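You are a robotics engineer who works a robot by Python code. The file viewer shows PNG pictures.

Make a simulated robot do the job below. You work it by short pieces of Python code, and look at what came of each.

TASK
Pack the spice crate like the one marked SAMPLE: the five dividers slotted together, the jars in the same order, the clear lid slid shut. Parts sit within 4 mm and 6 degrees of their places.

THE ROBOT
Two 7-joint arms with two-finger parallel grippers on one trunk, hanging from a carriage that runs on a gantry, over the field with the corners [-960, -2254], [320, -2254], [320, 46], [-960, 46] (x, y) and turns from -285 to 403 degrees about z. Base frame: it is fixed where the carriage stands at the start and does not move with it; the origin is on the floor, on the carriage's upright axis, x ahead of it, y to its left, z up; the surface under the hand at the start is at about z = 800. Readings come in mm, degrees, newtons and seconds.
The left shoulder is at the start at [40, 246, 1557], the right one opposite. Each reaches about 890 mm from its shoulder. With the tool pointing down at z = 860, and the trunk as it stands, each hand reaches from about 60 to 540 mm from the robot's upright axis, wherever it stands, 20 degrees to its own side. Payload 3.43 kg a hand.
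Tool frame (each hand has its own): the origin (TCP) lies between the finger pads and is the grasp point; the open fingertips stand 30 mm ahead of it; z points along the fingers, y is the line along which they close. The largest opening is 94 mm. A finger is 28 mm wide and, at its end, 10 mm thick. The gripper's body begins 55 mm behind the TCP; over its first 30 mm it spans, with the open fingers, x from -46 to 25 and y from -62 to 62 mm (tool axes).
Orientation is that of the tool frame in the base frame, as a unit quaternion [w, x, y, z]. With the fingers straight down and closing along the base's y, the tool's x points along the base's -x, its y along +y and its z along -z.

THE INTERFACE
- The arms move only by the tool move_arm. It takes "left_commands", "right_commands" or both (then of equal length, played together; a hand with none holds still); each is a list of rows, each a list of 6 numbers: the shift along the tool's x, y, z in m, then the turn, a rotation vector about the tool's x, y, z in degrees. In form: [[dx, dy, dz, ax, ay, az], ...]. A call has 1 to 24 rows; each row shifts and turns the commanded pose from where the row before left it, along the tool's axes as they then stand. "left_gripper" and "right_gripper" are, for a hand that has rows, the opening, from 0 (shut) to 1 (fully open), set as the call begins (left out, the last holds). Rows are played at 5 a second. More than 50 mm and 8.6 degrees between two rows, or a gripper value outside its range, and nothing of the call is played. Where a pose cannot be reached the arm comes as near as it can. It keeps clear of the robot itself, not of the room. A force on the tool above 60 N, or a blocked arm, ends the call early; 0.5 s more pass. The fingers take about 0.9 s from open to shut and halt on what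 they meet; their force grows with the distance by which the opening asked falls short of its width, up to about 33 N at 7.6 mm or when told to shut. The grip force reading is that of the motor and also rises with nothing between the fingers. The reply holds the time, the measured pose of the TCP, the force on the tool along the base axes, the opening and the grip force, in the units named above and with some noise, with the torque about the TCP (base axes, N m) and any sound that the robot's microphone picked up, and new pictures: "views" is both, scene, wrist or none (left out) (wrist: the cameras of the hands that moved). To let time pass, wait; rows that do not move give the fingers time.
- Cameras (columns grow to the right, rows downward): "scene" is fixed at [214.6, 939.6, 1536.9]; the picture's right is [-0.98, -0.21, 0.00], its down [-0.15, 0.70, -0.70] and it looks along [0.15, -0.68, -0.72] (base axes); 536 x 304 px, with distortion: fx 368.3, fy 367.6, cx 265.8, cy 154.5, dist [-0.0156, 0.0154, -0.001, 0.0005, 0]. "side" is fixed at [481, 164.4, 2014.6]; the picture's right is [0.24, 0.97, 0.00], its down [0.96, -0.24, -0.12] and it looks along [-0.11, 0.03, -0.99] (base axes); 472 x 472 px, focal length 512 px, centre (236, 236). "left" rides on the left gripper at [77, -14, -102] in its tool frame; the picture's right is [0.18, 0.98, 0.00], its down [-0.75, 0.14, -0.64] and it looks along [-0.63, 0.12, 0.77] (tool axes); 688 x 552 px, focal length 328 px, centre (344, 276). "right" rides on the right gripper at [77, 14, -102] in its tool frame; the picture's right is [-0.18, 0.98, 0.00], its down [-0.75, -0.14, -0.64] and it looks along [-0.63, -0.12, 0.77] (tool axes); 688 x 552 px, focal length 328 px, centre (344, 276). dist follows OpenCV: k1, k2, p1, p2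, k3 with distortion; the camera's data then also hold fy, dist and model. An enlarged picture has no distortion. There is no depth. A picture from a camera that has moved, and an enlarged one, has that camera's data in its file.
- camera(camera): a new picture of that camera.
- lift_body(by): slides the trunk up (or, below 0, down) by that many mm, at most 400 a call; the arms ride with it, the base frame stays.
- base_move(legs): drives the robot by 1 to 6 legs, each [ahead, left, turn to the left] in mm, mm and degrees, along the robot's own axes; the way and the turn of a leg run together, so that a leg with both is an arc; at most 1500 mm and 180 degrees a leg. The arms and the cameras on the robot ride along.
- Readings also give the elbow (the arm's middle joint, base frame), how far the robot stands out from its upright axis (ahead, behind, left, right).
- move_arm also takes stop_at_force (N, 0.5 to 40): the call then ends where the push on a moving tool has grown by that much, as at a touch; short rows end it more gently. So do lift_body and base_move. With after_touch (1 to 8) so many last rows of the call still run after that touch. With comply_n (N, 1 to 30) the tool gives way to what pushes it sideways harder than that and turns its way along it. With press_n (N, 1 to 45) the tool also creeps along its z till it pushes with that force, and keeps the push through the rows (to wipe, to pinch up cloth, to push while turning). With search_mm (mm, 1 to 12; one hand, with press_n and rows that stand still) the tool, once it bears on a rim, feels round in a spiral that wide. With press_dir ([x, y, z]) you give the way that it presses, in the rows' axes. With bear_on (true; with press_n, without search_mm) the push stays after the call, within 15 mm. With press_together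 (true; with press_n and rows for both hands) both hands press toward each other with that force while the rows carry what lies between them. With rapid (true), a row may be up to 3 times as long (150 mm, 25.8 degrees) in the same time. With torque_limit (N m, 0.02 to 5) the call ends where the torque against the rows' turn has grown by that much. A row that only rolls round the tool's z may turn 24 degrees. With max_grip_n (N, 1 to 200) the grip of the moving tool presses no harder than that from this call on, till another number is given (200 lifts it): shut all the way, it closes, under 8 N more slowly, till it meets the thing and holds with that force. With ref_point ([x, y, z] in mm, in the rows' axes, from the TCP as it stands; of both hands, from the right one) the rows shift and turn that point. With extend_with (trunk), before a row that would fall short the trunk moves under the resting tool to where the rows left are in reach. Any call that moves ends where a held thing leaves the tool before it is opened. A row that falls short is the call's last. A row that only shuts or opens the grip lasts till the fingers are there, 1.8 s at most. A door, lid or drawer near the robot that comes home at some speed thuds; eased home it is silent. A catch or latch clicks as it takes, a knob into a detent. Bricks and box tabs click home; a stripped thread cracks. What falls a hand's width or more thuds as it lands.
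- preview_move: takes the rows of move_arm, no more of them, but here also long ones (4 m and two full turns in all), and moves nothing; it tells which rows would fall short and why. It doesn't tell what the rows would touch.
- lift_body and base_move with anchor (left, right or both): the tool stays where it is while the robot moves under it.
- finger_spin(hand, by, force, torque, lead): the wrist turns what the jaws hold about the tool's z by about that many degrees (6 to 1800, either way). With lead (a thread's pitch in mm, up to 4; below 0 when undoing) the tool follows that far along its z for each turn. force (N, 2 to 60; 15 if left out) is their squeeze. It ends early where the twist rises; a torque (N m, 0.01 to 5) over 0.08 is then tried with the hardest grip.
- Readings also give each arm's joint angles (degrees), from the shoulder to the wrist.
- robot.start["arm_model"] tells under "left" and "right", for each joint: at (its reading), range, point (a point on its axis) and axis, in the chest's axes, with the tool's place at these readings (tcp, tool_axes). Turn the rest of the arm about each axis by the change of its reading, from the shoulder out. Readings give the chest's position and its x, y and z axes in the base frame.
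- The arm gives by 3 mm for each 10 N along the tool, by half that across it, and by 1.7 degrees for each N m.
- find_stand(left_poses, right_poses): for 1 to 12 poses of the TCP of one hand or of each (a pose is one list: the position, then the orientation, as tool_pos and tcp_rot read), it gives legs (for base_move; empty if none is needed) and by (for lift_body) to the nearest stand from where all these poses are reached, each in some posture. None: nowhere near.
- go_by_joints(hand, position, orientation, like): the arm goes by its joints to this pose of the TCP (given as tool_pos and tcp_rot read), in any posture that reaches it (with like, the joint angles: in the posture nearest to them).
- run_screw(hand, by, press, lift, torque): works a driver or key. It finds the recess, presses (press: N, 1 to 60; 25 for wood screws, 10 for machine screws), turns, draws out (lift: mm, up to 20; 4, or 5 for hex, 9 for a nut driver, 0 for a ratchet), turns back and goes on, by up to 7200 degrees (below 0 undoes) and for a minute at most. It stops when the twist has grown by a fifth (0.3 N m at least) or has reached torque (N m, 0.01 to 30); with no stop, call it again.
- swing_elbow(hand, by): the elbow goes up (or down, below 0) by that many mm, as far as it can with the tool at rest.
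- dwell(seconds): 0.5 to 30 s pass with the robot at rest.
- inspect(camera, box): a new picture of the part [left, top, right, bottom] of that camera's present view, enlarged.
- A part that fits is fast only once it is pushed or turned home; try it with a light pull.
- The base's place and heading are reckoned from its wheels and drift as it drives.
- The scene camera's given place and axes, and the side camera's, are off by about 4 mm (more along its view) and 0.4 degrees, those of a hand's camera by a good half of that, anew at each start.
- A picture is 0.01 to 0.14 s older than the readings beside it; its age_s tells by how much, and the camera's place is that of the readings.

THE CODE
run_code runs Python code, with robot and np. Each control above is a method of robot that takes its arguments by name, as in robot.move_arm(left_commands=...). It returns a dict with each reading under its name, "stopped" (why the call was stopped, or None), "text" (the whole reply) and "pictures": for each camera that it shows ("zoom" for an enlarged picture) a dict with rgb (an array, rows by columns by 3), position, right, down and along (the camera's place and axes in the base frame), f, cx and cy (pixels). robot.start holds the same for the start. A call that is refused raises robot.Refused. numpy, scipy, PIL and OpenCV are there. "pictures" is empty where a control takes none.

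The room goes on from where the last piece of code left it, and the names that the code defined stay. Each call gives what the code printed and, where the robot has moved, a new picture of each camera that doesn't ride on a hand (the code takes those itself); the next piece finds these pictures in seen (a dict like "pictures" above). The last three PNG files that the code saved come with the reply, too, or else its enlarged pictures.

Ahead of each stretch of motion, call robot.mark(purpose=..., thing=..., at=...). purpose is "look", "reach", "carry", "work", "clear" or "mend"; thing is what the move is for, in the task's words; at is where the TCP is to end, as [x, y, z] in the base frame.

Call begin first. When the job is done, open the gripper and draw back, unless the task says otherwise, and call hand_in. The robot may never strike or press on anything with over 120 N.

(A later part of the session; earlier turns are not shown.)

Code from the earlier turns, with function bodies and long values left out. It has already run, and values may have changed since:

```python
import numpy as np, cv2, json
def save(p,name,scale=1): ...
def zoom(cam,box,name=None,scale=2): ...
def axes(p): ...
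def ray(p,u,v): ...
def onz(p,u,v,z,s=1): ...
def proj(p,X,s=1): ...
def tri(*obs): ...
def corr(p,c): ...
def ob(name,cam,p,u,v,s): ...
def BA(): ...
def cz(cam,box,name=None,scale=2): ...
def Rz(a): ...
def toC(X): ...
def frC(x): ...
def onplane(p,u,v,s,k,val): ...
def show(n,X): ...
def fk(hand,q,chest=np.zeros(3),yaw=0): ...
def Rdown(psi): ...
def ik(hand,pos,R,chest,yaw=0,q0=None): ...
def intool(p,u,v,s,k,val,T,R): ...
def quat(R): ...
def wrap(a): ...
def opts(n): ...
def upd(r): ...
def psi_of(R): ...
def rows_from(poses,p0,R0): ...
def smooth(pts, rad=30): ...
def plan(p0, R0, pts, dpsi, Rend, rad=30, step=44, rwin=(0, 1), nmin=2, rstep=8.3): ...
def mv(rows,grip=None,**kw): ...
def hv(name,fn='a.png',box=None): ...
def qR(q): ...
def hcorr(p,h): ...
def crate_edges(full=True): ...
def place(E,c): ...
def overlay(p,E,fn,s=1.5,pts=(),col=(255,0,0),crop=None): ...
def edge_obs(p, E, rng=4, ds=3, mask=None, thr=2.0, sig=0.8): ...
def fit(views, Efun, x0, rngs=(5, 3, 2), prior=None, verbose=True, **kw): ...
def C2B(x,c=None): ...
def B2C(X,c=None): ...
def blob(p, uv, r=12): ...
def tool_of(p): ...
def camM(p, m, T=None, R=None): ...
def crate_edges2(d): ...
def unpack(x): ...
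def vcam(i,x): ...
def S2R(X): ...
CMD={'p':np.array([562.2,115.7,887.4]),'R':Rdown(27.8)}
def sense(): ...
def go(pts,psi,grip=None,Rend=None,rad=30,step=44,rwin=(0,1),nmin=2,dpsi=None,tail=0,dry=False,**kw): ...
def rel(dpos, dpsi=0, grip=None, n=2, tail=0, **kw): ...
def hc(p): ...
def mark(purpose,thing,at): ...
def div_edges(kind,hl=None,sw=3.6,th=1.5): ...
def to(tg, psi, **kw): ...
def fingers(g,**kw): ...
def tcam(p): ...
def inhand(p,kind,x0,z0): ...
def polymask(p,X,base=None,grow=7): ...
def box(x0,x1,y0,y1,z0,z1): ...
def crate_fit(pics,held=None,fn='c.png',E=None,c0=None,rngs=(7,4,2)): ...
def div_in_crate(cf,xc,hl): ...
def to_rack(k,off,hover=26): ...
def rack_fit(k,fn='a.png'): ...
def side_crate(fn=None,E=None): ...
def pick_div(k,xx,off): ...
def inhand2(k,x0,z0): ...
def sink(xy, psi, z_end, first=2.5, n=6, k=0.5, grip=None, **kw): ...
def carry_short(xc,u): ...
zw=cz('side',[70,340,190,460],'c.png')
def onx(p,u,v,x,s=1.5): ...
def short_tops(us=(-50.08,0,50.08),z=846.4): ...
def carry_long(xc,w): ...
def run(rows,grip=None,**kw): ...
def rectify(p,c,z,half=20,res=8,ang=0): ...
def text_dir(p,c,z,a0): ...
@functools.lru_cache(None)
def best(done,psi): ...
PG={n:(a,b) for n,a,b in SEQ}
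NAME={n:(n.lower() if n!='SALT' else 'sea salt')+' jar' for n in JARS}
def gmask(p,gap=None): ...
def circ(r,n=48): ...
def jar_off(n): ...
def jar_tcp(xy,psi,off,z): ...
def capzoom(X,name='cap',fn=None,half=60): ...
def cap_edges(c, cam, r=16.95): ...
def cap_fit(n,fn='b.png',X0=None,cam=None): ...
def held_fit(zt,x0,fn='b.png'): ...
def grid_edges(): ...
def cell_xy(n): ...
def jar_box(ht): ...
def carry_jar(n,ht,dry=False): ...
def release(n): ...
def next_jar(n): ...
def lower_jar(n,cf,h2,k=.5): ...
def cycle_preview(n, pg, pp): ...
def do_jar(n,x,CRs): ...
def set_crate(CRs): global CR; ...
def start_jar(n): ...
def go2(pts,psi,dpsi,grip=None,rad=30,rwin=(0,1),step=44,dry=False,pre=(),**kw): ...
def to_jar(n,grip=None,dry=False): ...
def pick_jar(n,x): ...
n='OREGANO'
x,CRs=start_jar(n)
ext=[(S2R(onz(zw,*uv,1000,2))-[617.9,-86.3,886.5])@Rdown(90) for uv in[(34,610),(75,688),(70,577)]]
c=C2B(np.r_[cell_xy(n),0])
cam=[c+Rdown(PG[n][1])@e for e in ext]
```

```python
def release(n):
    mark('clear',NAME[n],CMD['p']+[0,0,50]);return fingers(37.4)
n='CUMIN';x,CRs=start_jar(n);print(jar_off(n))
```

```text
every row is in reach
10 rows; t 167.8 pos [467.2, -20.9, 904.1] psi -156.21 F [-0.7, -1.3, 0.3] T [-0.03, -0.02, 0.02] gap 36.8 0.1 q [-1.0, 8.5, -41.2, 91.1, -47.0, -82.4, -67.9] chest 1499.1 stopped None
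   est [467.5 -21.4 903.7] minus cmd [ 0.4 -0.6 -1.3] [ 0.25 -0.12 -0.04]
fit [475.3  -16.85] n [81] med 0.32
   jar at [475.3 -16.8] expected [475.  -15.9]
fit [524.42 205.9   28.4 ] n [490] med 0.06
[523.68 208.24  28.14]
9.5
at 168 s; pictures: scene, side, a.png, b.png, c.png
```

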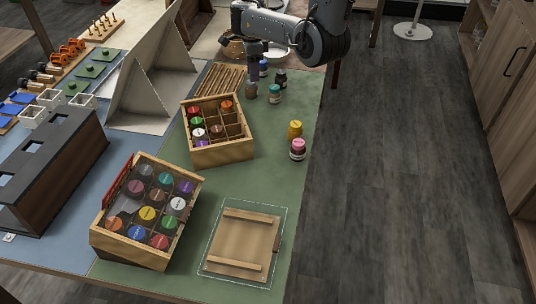

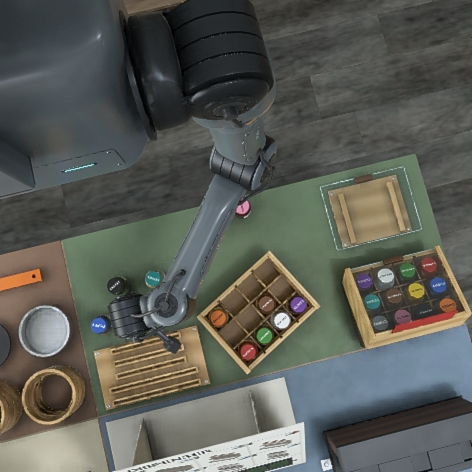

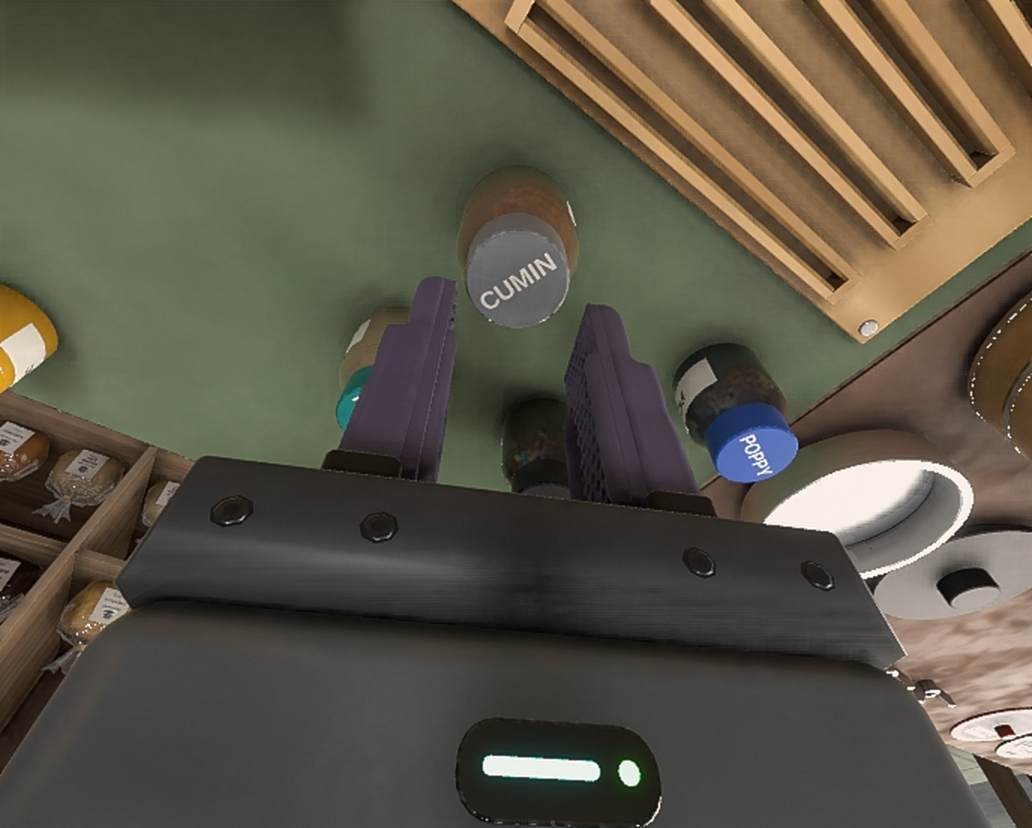

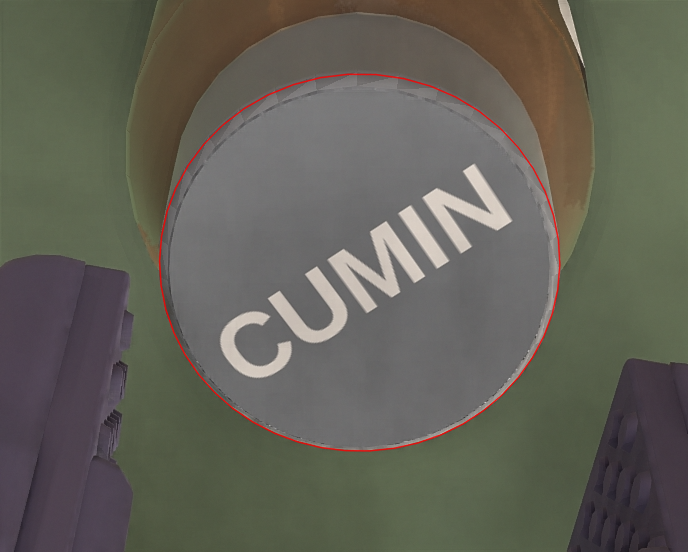

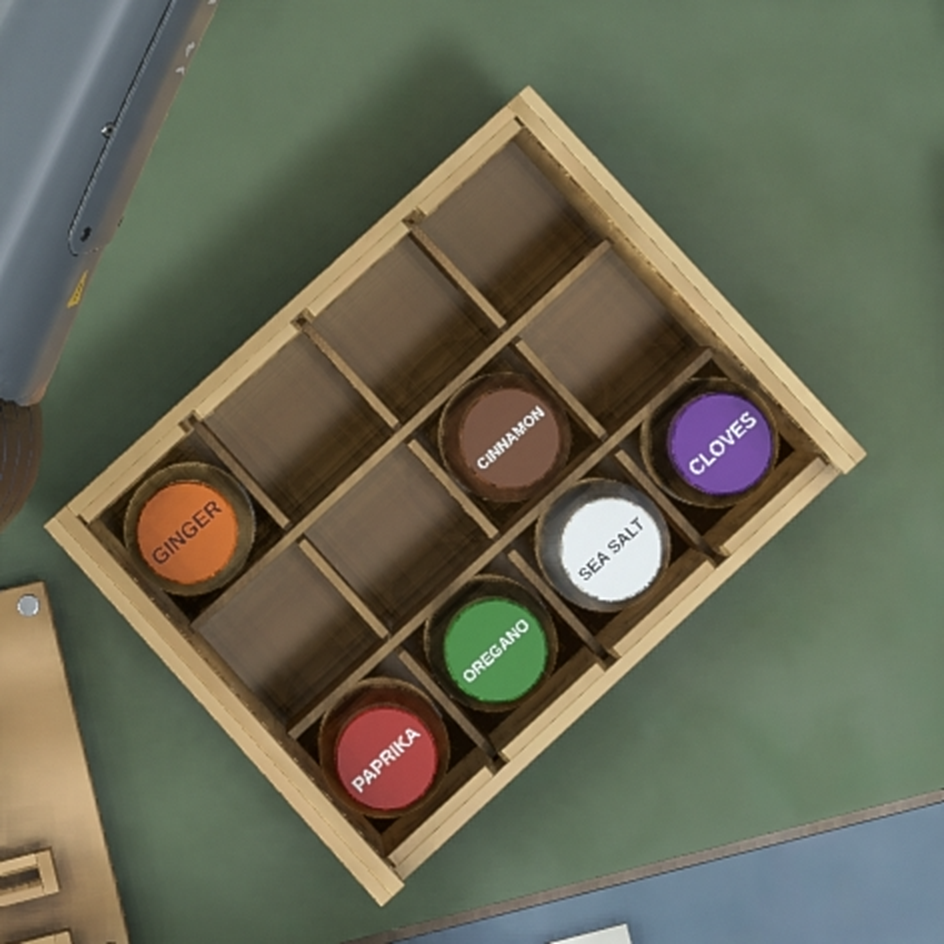

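```python
do_jar(n,x,CRs)
```

```text
correction [-0.7  0.5] 0.02
3 rows; t 169.2 pos [467.0, -20.5, 879.0] psi -156.35 F [0.2, -0.1, 0.2] T [0.0, -0.02, 0.0] gap 46.2 0.1 q [2.0, 11.0, -46.6, 87.1, -42.9, -76.6, -67.2] chest 1499.1 stopped None
   est [466.7 -21.1 878.9] minus cmd [ 0.3 -0.7  0.8] [-0.25 -0.23 -0.14]
fit [476.64 -18.35] n [43] med 0.84
   before closing [10.2  1.3 21.7]
grip: est [466.8 -21.1 878.9] psi -156.33 F [0.8, -0.5, -0.3] T [0.0, 0.03, -0.03] gap 33.1 18.6 None 
fit [476.21 -17.03] n [44] med 0.59
   cap in tool [10.23 -0.05 21.71]
18 rows; t 174.5 pos [453.7, 246.3, 964.8] psi -16.55 F [0.3, -0.6, -0.8] T [0.04, -0.02, 0.02] gap 33.1 19.0 q [-28.6, -6.4, 11.4, 118.8, -6.4, -89.8, -23.4] chest 1499.1 stopped None
   est [454.  246.2 964.6] minus cmd [-0.1 -0.9  2.7] [-0.2   0.11  0.14]
fit [444.18 248.97] n [38] med 0.35
   cap in tool [10.16 -0.04 21.71]
fit [524.89 207.62  28.28  -0.82] n [423] med 0.1
   jar in crate [-51.6  74.6 912.9] cell [-49.8  75.1] psi-crate -44.9
   correction [1.8 0.6] -0.04
7 rows; t 178.5 pos [454.3, 246.4, 885.4] psi -16.80 F [0.2, -1.1, 0.1] T [0.03, -0.01, 0.0] gap 33.1 18.2 q [-25.9, -3.7, 9.9, 104.0, -5.6, -78.0, -21.9] chest 1499.0 stopped stopped in row 7 (left hand): the force on the tool changed by as much as was asked; the commanded pose now lies on the row's line, as far along as the tool got
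   >> stopped in row 7 (left hand): the force on the tool changed by as much as was asked; the commanded pose now lies on the row's line, as far along as the tool got
   est [455.4 247.  885.3] minus cmd [-0.5 -0.5  0.7] [-0.12  0.09 -0.03]
fit [445.56 249.77] n [45] med 0.57
   cap in tool [10.2  -0.09 21.71]
fit [523.36 207.32  28.28  -0.27] n [283] med 0.11
   jar bottom in crate [-48.5  74.2 806.7] cell [-49.8  75.1]
grip: est [455.7 246.8 884.6] psi -16.80 F [0.1, 0.0, 0.4] T [0.03, -0.03, -0.01] gap 38.1 0.1 None
at 179 s; pictures: scene, side, b.png, c.png, a.png
```

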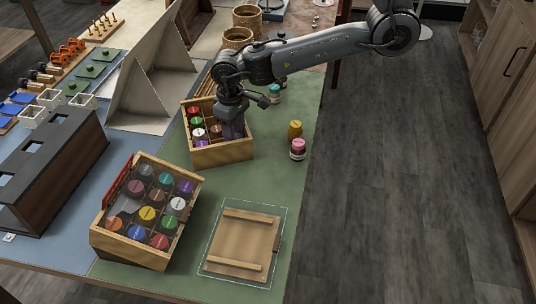

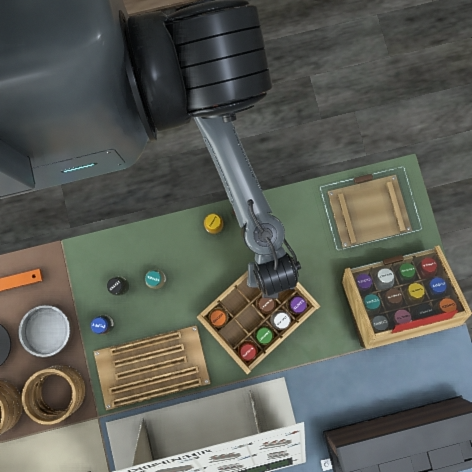

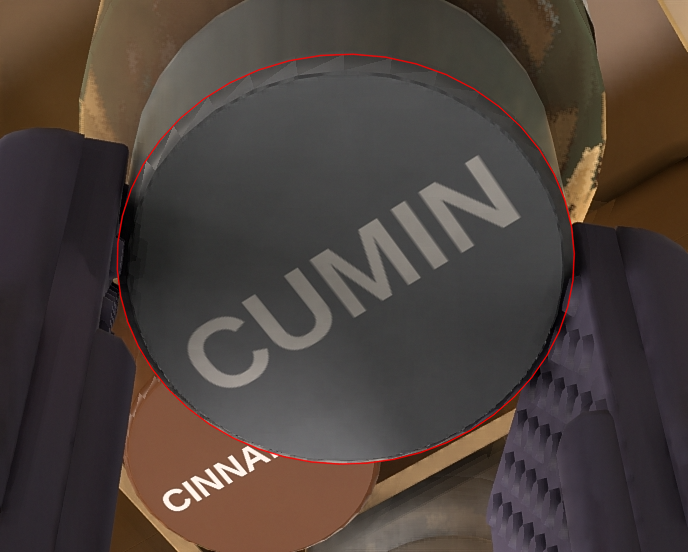

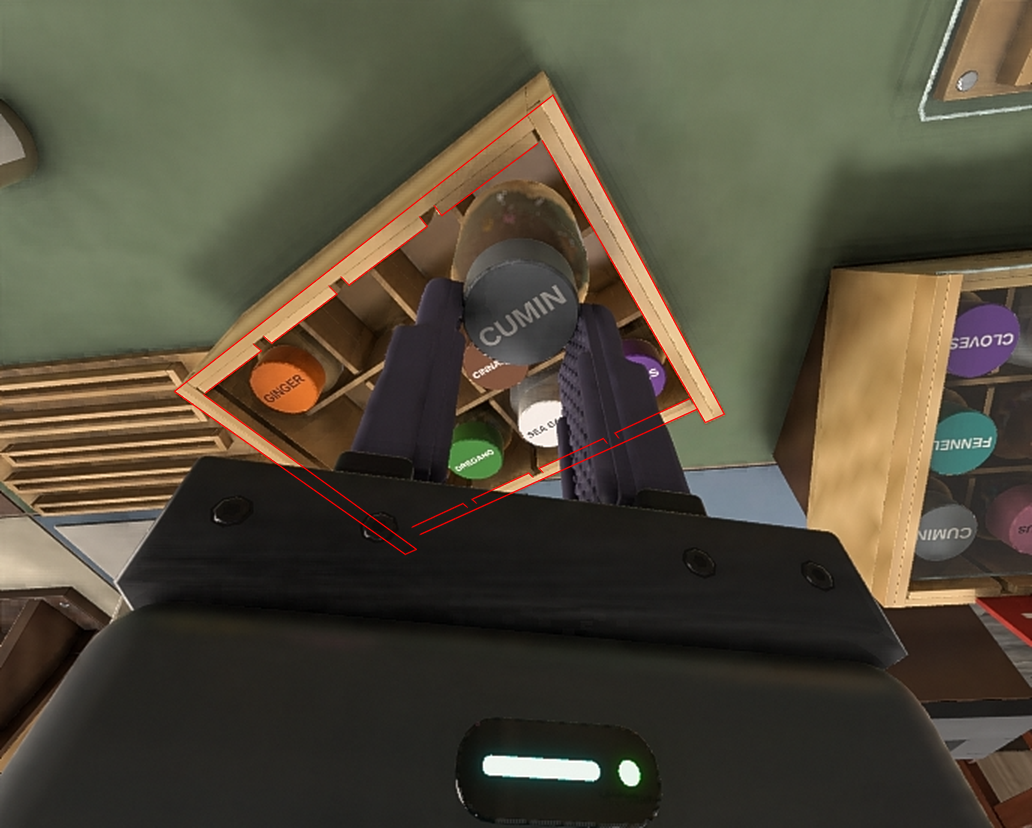

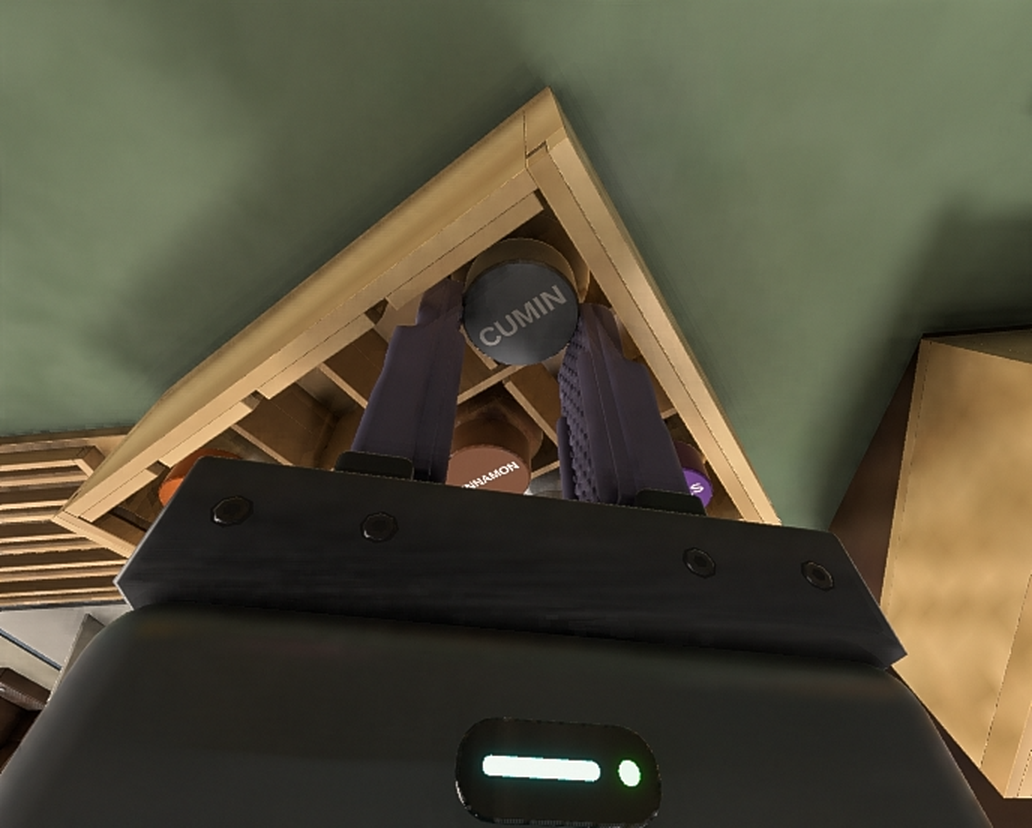

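```python
def release(n):
    mark('clear',NAME[n],CMD['p']+[0,0,50]);return fingers(36.8)
n='FENNEL';x,CRs=start_jar(n)
```

```text
every row is in reach
13 rows; t 182.3 pos [396.2, -4.7, 905.5] psi 60.26 F [-0.8, 0.2, -0.5] T [0.0, -0.02, 0.0] gap 38.1 0.0 q [-14.8, 9.9, -54.8, 100.5, 46.9, -81.2, 68.7] chest 1499.1 stopped None
   est [395.9  -4.7 906. ] minus cmd [ 0.  -0.5  1. ] [-0.03  0.01 -0.19]
fit [395.95  -4.25] n [81] med 0.52
   jar at [395.9  -4.3] expected [395.1  -3. ]
fit [524.43 205.9   28.4 ] n [489] med 0.06
[523.68 208.24  28.14]
at 182 s; pictures: scene, side, a.png, b.png, c.png
```

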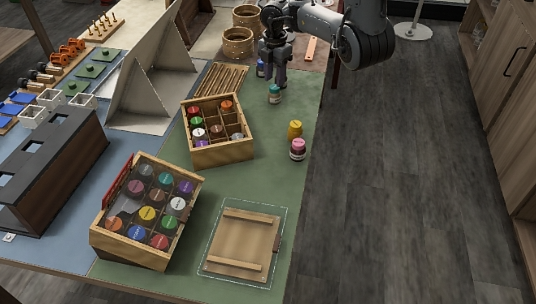

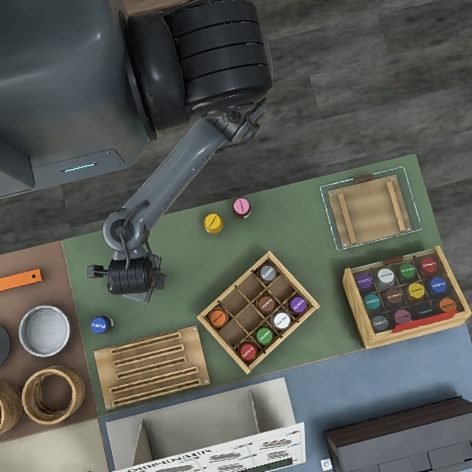

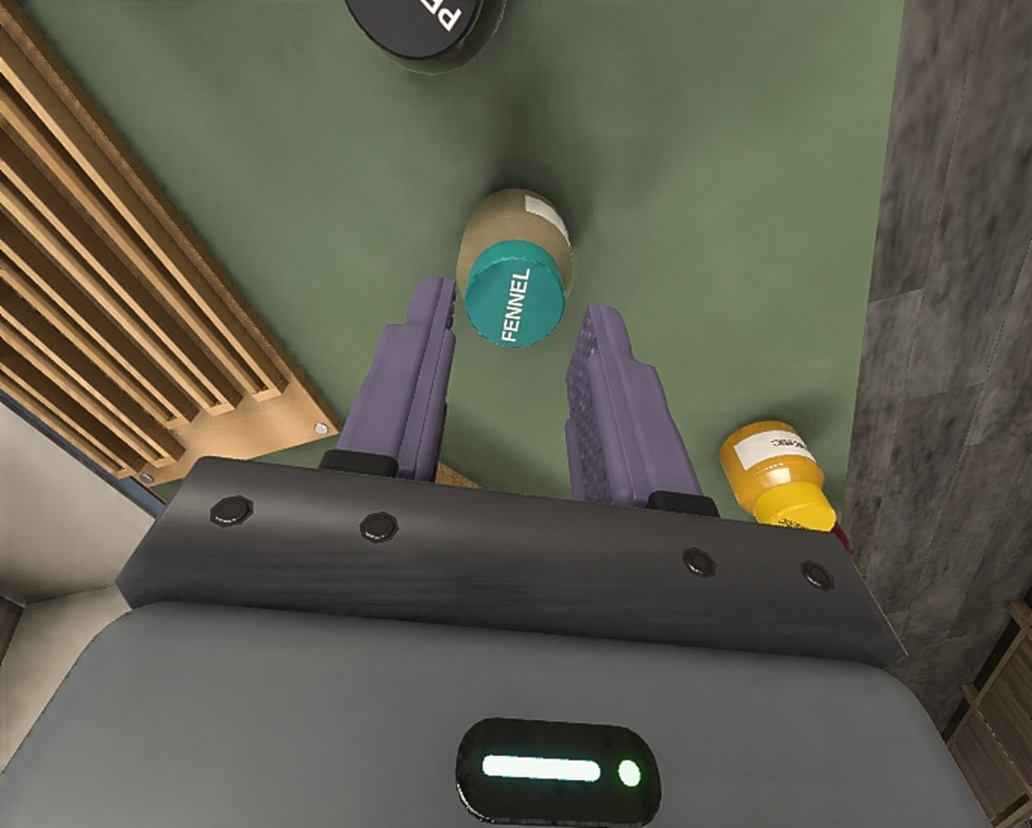

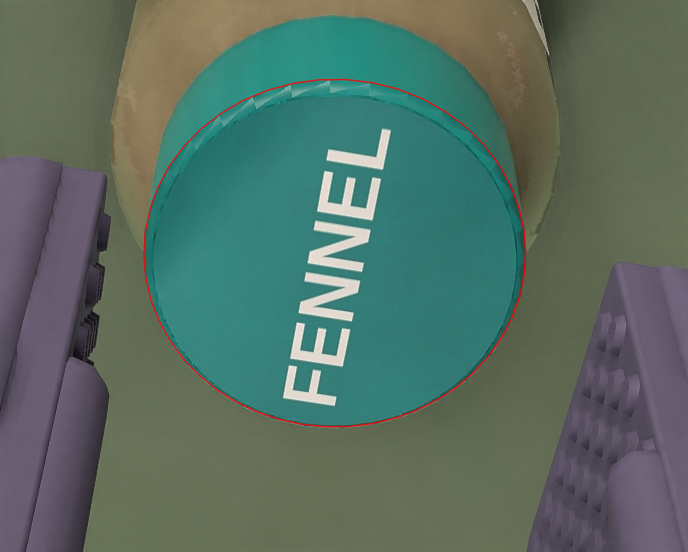

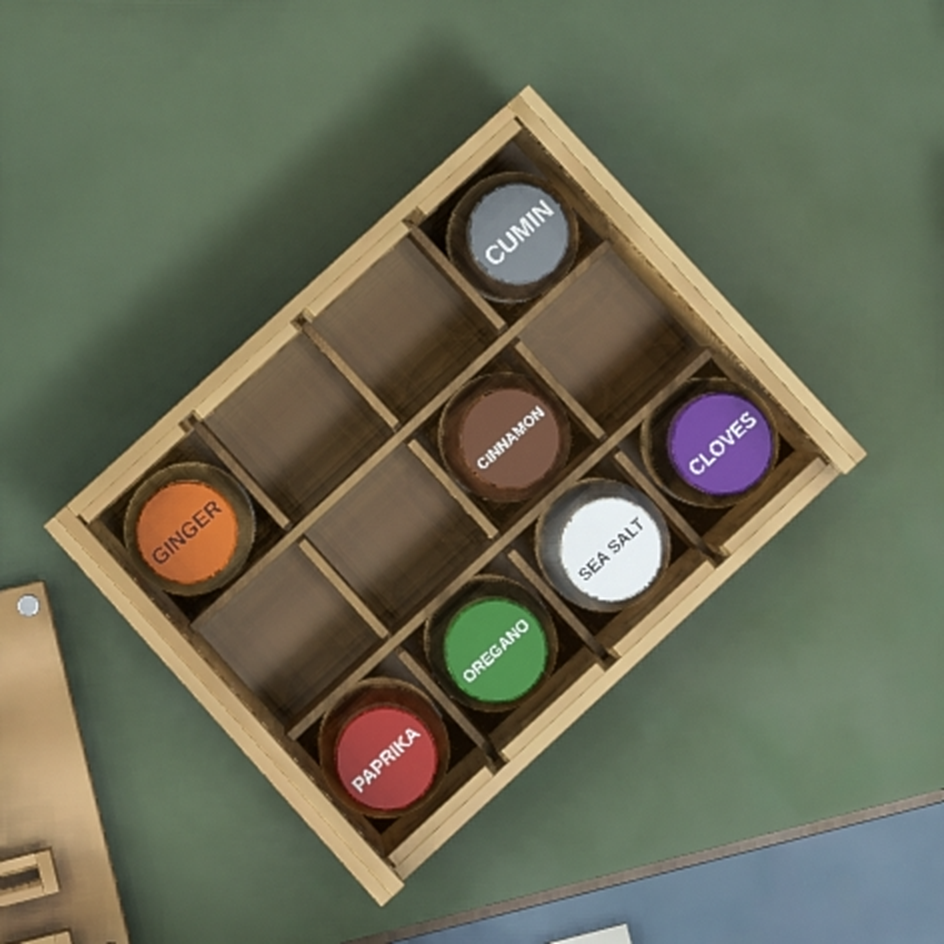

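```python
def release(n):
    mark('clear',NAME[n],CMD['p']+[0,0,50]);return fingers(37.3)
do_jar(n,x,CRs)
n='HIBISCUS';x,CRs=start_jar(n)
```

```text
correction [0.  0.2] 0.11
3 rows; t 183.8 pos [395.2, -4.1, 874.7] psi 60.26 F [-0.9, 0.3, 0.6] T [0.0, 0.01, 0.0] gap 46.0 0.1 q [-18.2, 5.5, -48.2, 94.8, 41.4, -75.0, 67.2] chest 1499.1 stopped None
   est [395.2  -5.  875.2] minus cmd [-0.8 -0.9 -0.1] [ 0.02  0.05 -0.31]
grip: est [395.7  -4.8 875.7] psi 60.15 F [0.8, -0.9, 0.2] T [0.02, -0.01, 0.0] gap 33.0 19.0 None 
fit [395.65  -4.83] n [45] med 0.43
   cap in tool [ 0.03  0.08 18.53]
16 rows; t 188.7 pos [489.5, 272.5, 959.4] psi -61.75 F [-0.1, -0.4, -0.3] T [0.0, 0.0, 0.0] gap 33.0 18.9 q [-20.9, -6.8, 16.0, 113.1, -6.9, -91.2, -72.3] chest 1499.1 stopped None
   est [489.8 272.7 959.7] minus cmd [ 1.4 -0.9  1. ] [-0.33  0.04 -0.  ]
fit [489.94 272.36] n [46] med 0.23
   cap in tool [-0.32  0.04 18.53]
fit [523.93 207.59  28.35   0.02] n [384] med 0.1
   jar in crate [  0.7  73.  911.2] cell [ 0.35 75.1 ] psi-crate -90.1
   correction [-0.8  1. ] 0.11
7 rows; t 192.7 pos [488.5, 275.0, 880.9] psi -61.69 F [-0.6, 0.9, 0.1] T [0.03, 0.01, -0.02] gap 33.0 19.2 q [-19.2, -4.2, 15.2, 98.7, -6.8, -79.2, -70.8] chest 1499.0 stopped stopped in row 7 (left hand): the force on the tool changed by as much as was asked; the commanded pose now lies on the row's line, as far along as the tool got
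   >> stopped in row 7 (left hand): the force on the tool changed by as much as was asked; the commanded pose now lies on the row's line, as far along as the tool got
   est [489.1 275.5 880.6] minus cmd [1.3 1.  0.7] [-0.31  0.04 -0.05]
fit [489.31 275.16] n [44] med 0.25
   cap in tool [-0.33  0.03 18.53]
fit [523.78 206.77  28.27  -0.66] n [251] med 0.13
   jar bottom in crate [  1.8  76.3 805.6] cell [ 0.35 75.1 ]
grip: est [488.9 275.3 880.5] psi -61.71 F [0.5, 0.6, -0.6] T [-0.04, -0.02, 0.01] gap 37.7 0.0 None 
every row is in reach
9 rows; t 196.5 pos [279.9, 230.7, 906.2] psi -88.87 F [-0.6, 0.3, 0.2] T [-0.01, -0.01, 0.02] gap 37.7 0.2 q [-55.8, 2.3, 5.0, 119.3, -11.4, -63.2, -79.7] chest 1500.2 stopped None
   est [280.1 230.5 906.2] minus cmd [-3.2  0.9  1.2] [ 0.28  0.01 -0.12]
fit [283.09 229.53] n [84] med 0.25
   jar at [283.1 229.5] expected [282.5 230.7]
fit [524.55 206.01  28.35] n [490] med 0.06
[523.81 208.35  28.09]
at 196 s; pictures: scene, side, a.png, b.png, c.png
```

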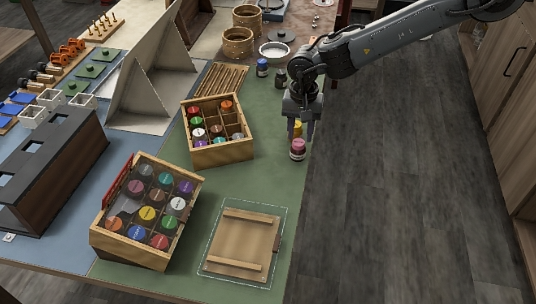

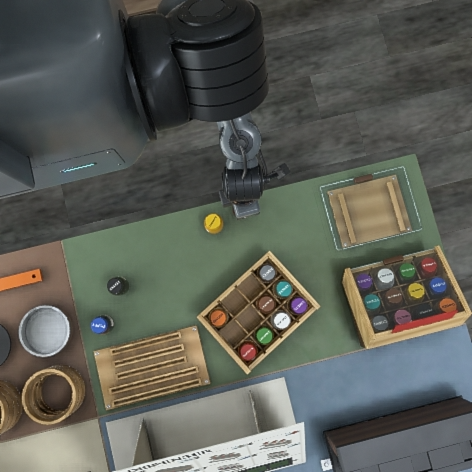

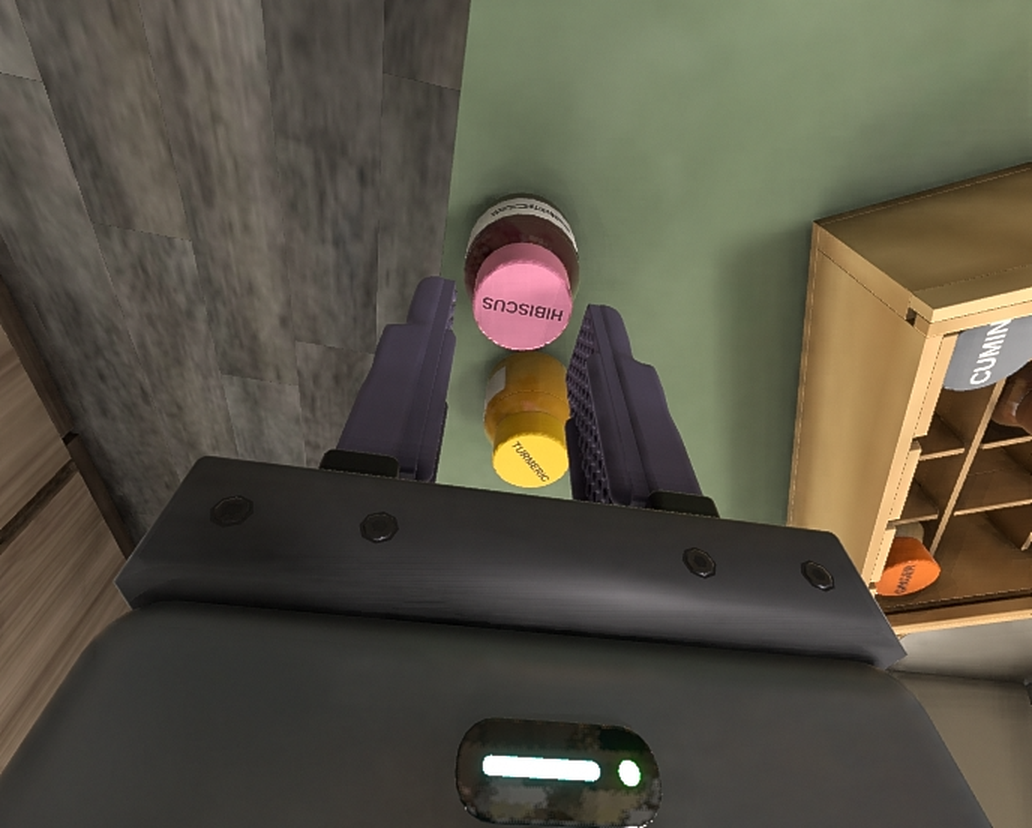

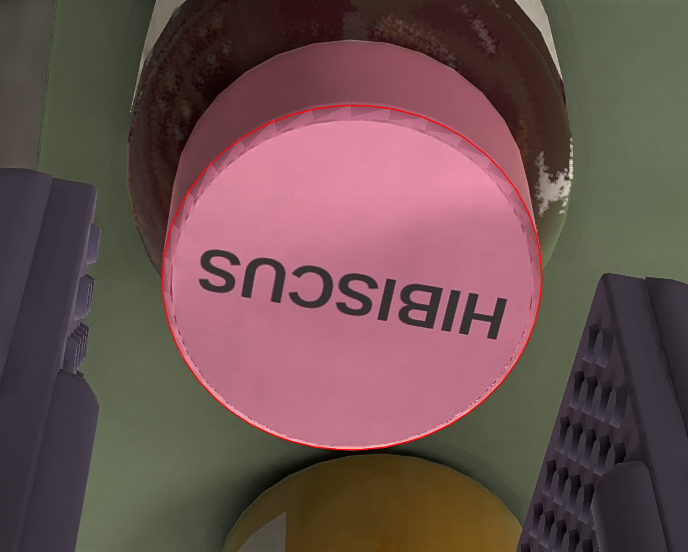

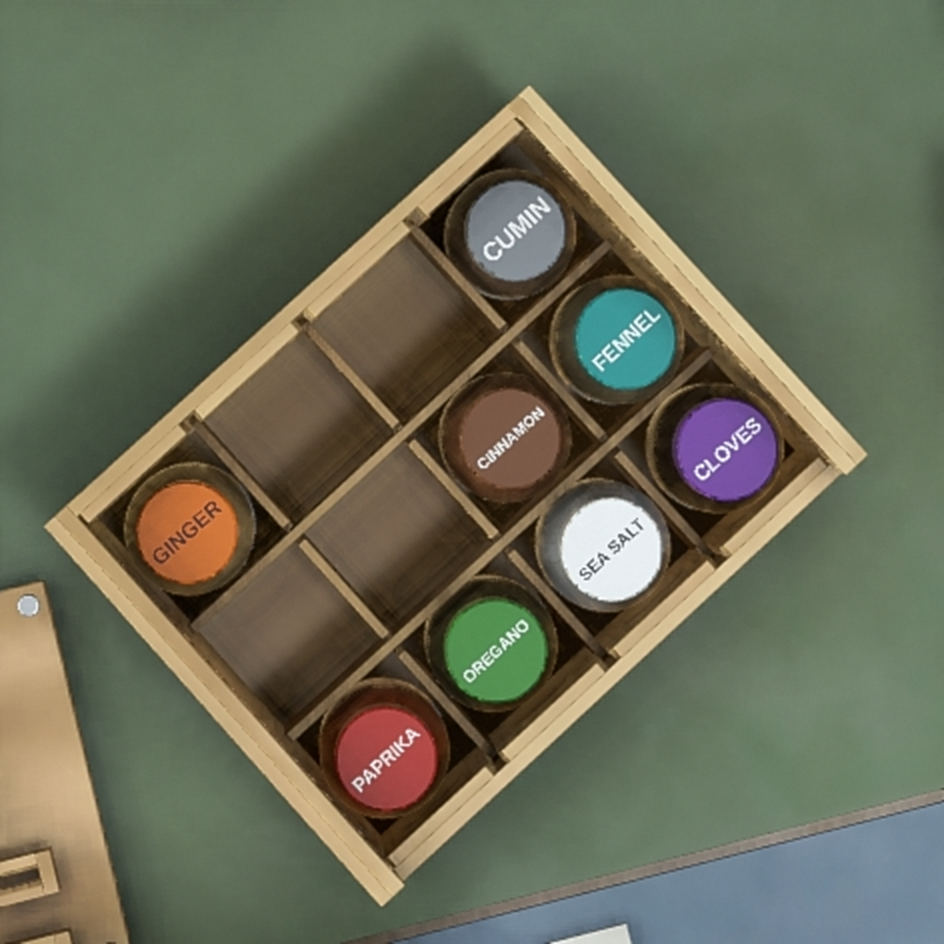

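```python
do_jar(n,x,CRs)
n='PEPPER';x,CRs=start_jar(n)
```

```text
correction [ 1.6 -0.6] 0.07
3 rows; t 198.1 pos [285.1, 230.0, 875.5] psi -88.87 F [-0.3, 0.0, 0.8] T [0.0, 0.03, 0.0] gap 45.6 0.1 q [-52.5, 2.6, 4.6, 113.3, -11.1, -60.5, -80.0] chest 1498.9 stopped None
   est [285.7 230.  875.5] minus cmd [1.3 0.9 0.3] [-0.25  0.03 -0.13]
grip: est [286.  230.  875.4] psi -88.89 F [-0.2, 0.2, -0.2] T [-0.04, 0.04, -0.01] gap 32.7 19.4 None 
fit [285.89 229.52] n [45] med 0.24
   cap in tool [-0.41 -0.07 18.23]
9 rows; t 201.5 pos [468.5, 206.3, 962.6] psi -151.87 F [0.1, 0.1, -0.2] T [-0.02, -0.01, -0.01] gap 32.7 19.7 q [-21.8, -8.4, 16.4, 114.2, -55.3, -92.0, -114.9] chest 1498.8 stopped None
   est [469.  206.4 962.5] minus cmd [0.5 0.2 4.1] [ 0.07  0.19 -0.04]
fit [468.57 206.29] n [43] med 0.19
   cap in tool [-0.38 -0.09 18.23]
fit [524.43 206.89  28.18   0.34] n [322] med 0.1
   jar in crate [-49.6  25.9 914.3] cell [-49.8   25.03] psi-crate 180.0
   correction [ 0.3 -0.7] 0.01
7 rows; t 205.5 pos [470.4, 206.1, 881.5] psi -151.65 F [-0.3, -0.5, 0.7] T [-0.02, 0.01, -0.03] gap 32.7 19.3 q [-20.6, 11.3, -1.9, 99.8, -41.6, -74.9, -105.4] chest 1499.3 stopped stopped in row 7 (left hand): the force on the tool changed by as much as was asked; the commanded pose now lies on the row's line, as far along as the tool got
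   >> stopped in row 7 (left hand): the force on the tool changed by as much as was asked; the commanded pose now lies on the row's line, as far along as the tool got
   est [470.2 205.1 882.1] minus cmd [ 1.4 -0.4  0.7] [-0.04  0.15  0.15]
fit [469.77 204.92] n [45] med 0.23
   cap in tool [-0.43 -0.08 18.23]
fit [524.24 207.77  28.26   0.25] n [280] med 0.15
   jar bottom in crate [-49.5  23.3 806.4] cell [-49.8   25.03]
grip: est [469.1 204.7 883.4] psi -151.73 F [0.1, 0.3, 0.2] T [0.01, -0.01, 0.02] gap 37.0 0.0 None 
every row is in reach
12 rows; t 209.1 pos [390.6, -92.9, 906.9] psi -151.65 F [0.2, -0.7, 0.1] T [-0.01, 0.0, 0.02] gap 37.0 0.0 q [-1.4, 7.4, -59.1, 92.1, -28.5, -84.5, -64.0] chest 1501.2 stopped None
   est [390.7 -91.9 907. ] minus cmd [0.3 0.3 2. ] [0.12 0.12 0.2 ]
fit [390.9 -90.6] n [76] med 0.45
   jar at [390.9 -90.6] expected [389.6 -91.2]
fit [524.56 206.01  28.35] n [491] med 0.07
[523.81 208.35  28.09]
at 209 s; pictures: scene, side, a.png, b.png, c.png
```

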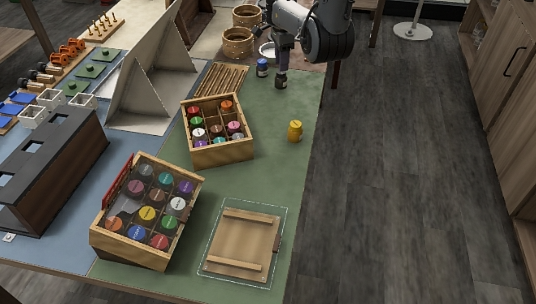

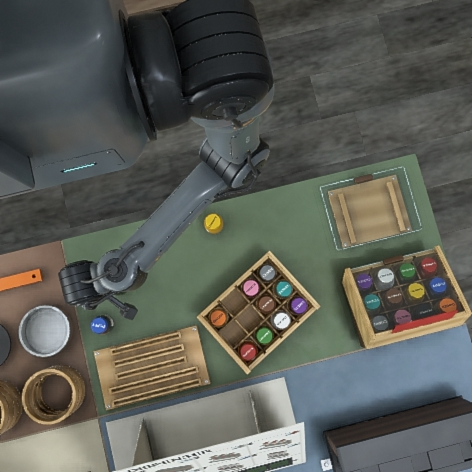

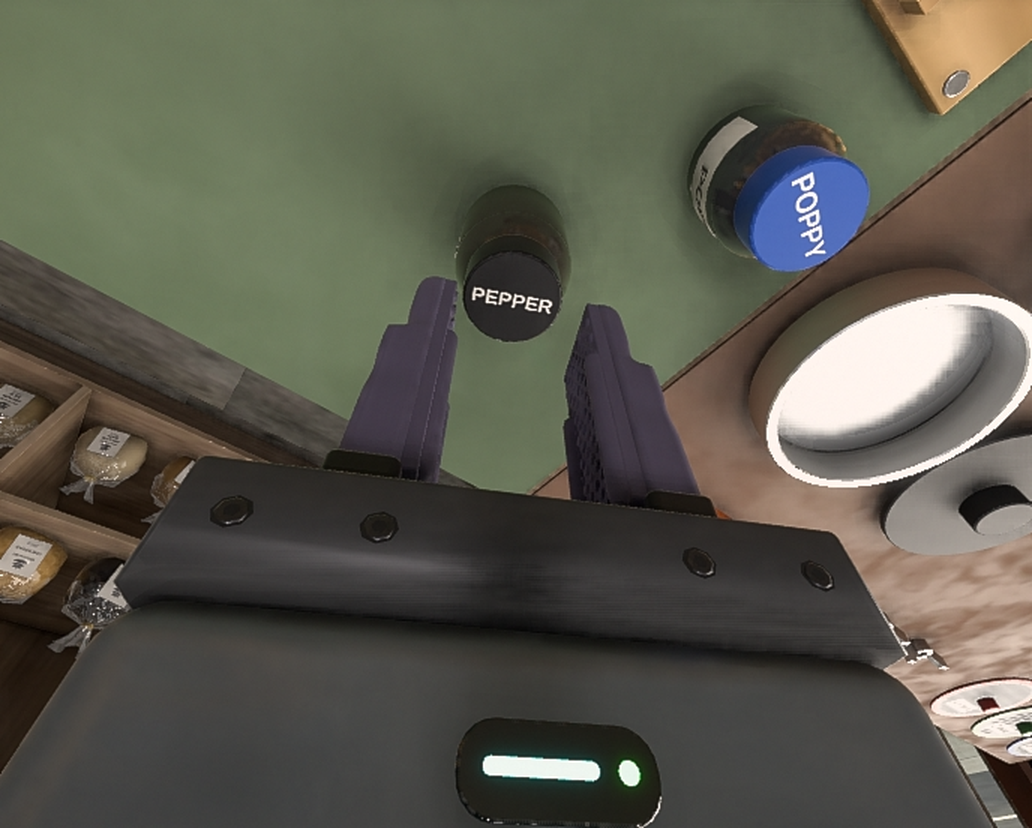

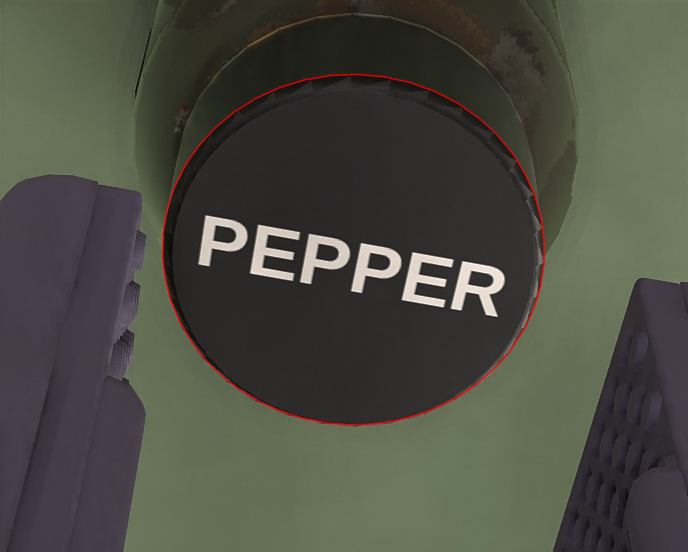

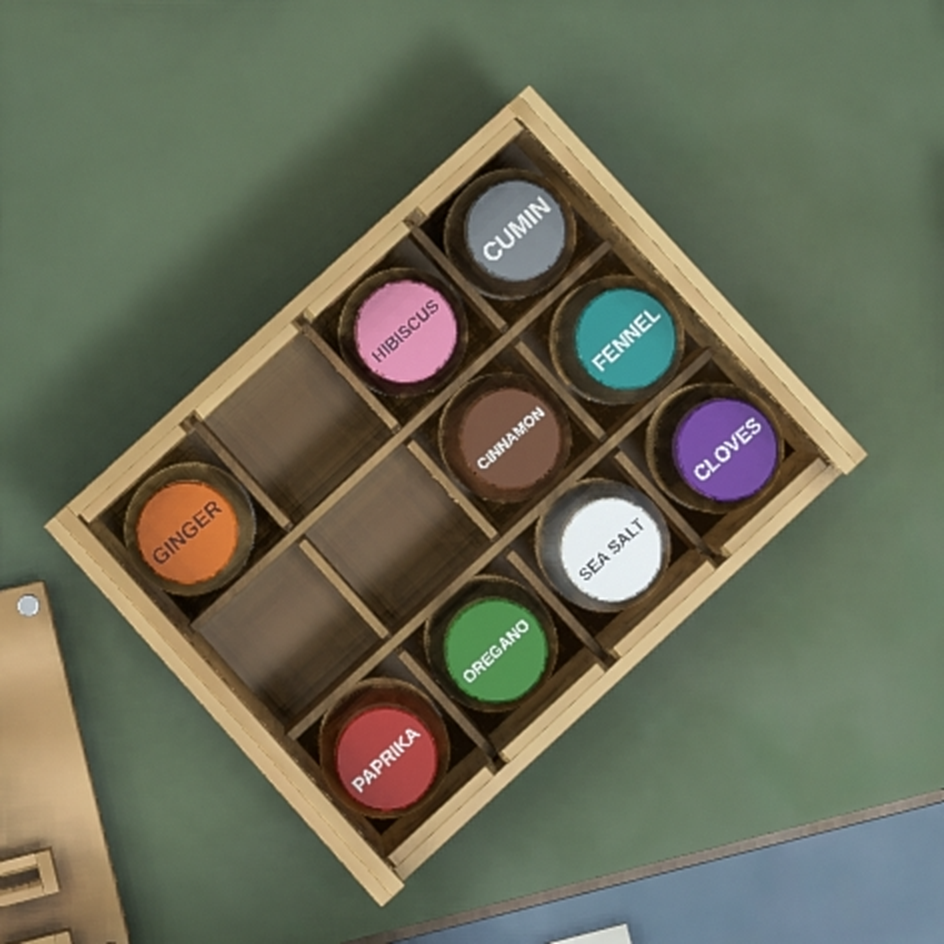

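```python
do_jar(n,x,CRs)
```

```text
correction [0.3 1.5] -0.12
3 rows; t 210.7 pos [389.9, -92.6, 876.5] psi -152.23 F [-0.4, 0.1, 0.8] T [0.0, 0.01, -0.02] gap 46.0 0.0 q [1.5, 7.7, -62.5, 86.1, -26.8, -79.0, -63.3] chest 1501.1 stopped None
   est [390.4 -92.4 876.7] minus cmd [-0.3 -1.6  1.8] [ 0.17  0.22 -0.27]
grip: est [389.9 -92.6 876.8] psi -152.26 F [0.3, -0.8, 0.0] T [-0.02, 0.06, -0.01] gap 33.0 19.1 None 
fit [389.93 -92.41] n [45] med 0.29
   cap in tool [ 0.12 -0.06 19.59]
23 rows; t 216.9 pos [491.2, 162.7, 963.3] psi 28.35 F [-0.1, 0.0, -0.8] T [0.0, 0.04, 0.01] gap 33.0 18.8 q [-18.9, 8.7, -20.6, 112.3, 38.9, -92.0, 11.5] chest 1500.9 stopped None
   est [490.9 161.4 963. ] minus cmd [-0.9 -0.6  3.2] [-0.09 -0.    0.11]
fit [490.91 161.43] n [44] med 0.73
   cap in tool [-0.04  0.07 19.59]
fit [523.96 207.82  28.3    1.42] n [537] med 0.12
   jar in crate [-51.1 -25.2 913.4] cell [-49.8  -25.03] psi-crate -0.0
   correction [0.7 0.5] 0.05
7 rows; t 221.0 pos [490.7, 161.0, 881.5] psi 28.02 F [0.1, 0.4, 0.2] T [0.02, -0.03, 0.0] gap 33.0 18.7 q [-19.4, -3.5, -9.9, 98.0, 31.9, -77.6, 4.9] chest 1500.9 stopped stopped in row 7 (left hand): the force on the tool changed by as much as was asked; the commanded pose now lies on the row's line, as far along as the tool got
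   >> stopped in row 7 (left hand): the force on the tool changed by as much as was asked; the commanded pose now lies on the row's line, as far along as the tool got
   est [490.7 161.5 882.1] minus cmd [-1.6 -0.8  0.7] [-0.03 -0.03 -0.2 ]
fit [490.65 161.56] n [43] med 0.78
   cap in tool [ 0.06  0.11 19.59]
fit [523.88 207.45  28.22  -0.45] n [289] med 0.15
   jar bottom in crate [-51.  -24.8 805.8] cell [-49.8  -25.03]
grip: est [490.7 161.4 882. ] psi 28.05 F [-0.4, 0.5, -0.1] T [-0.01, -0.03, 0.0] gap 40.7 0.1 None
at 222 s; pictures: scene, side, b.png, c.png, a.png
```

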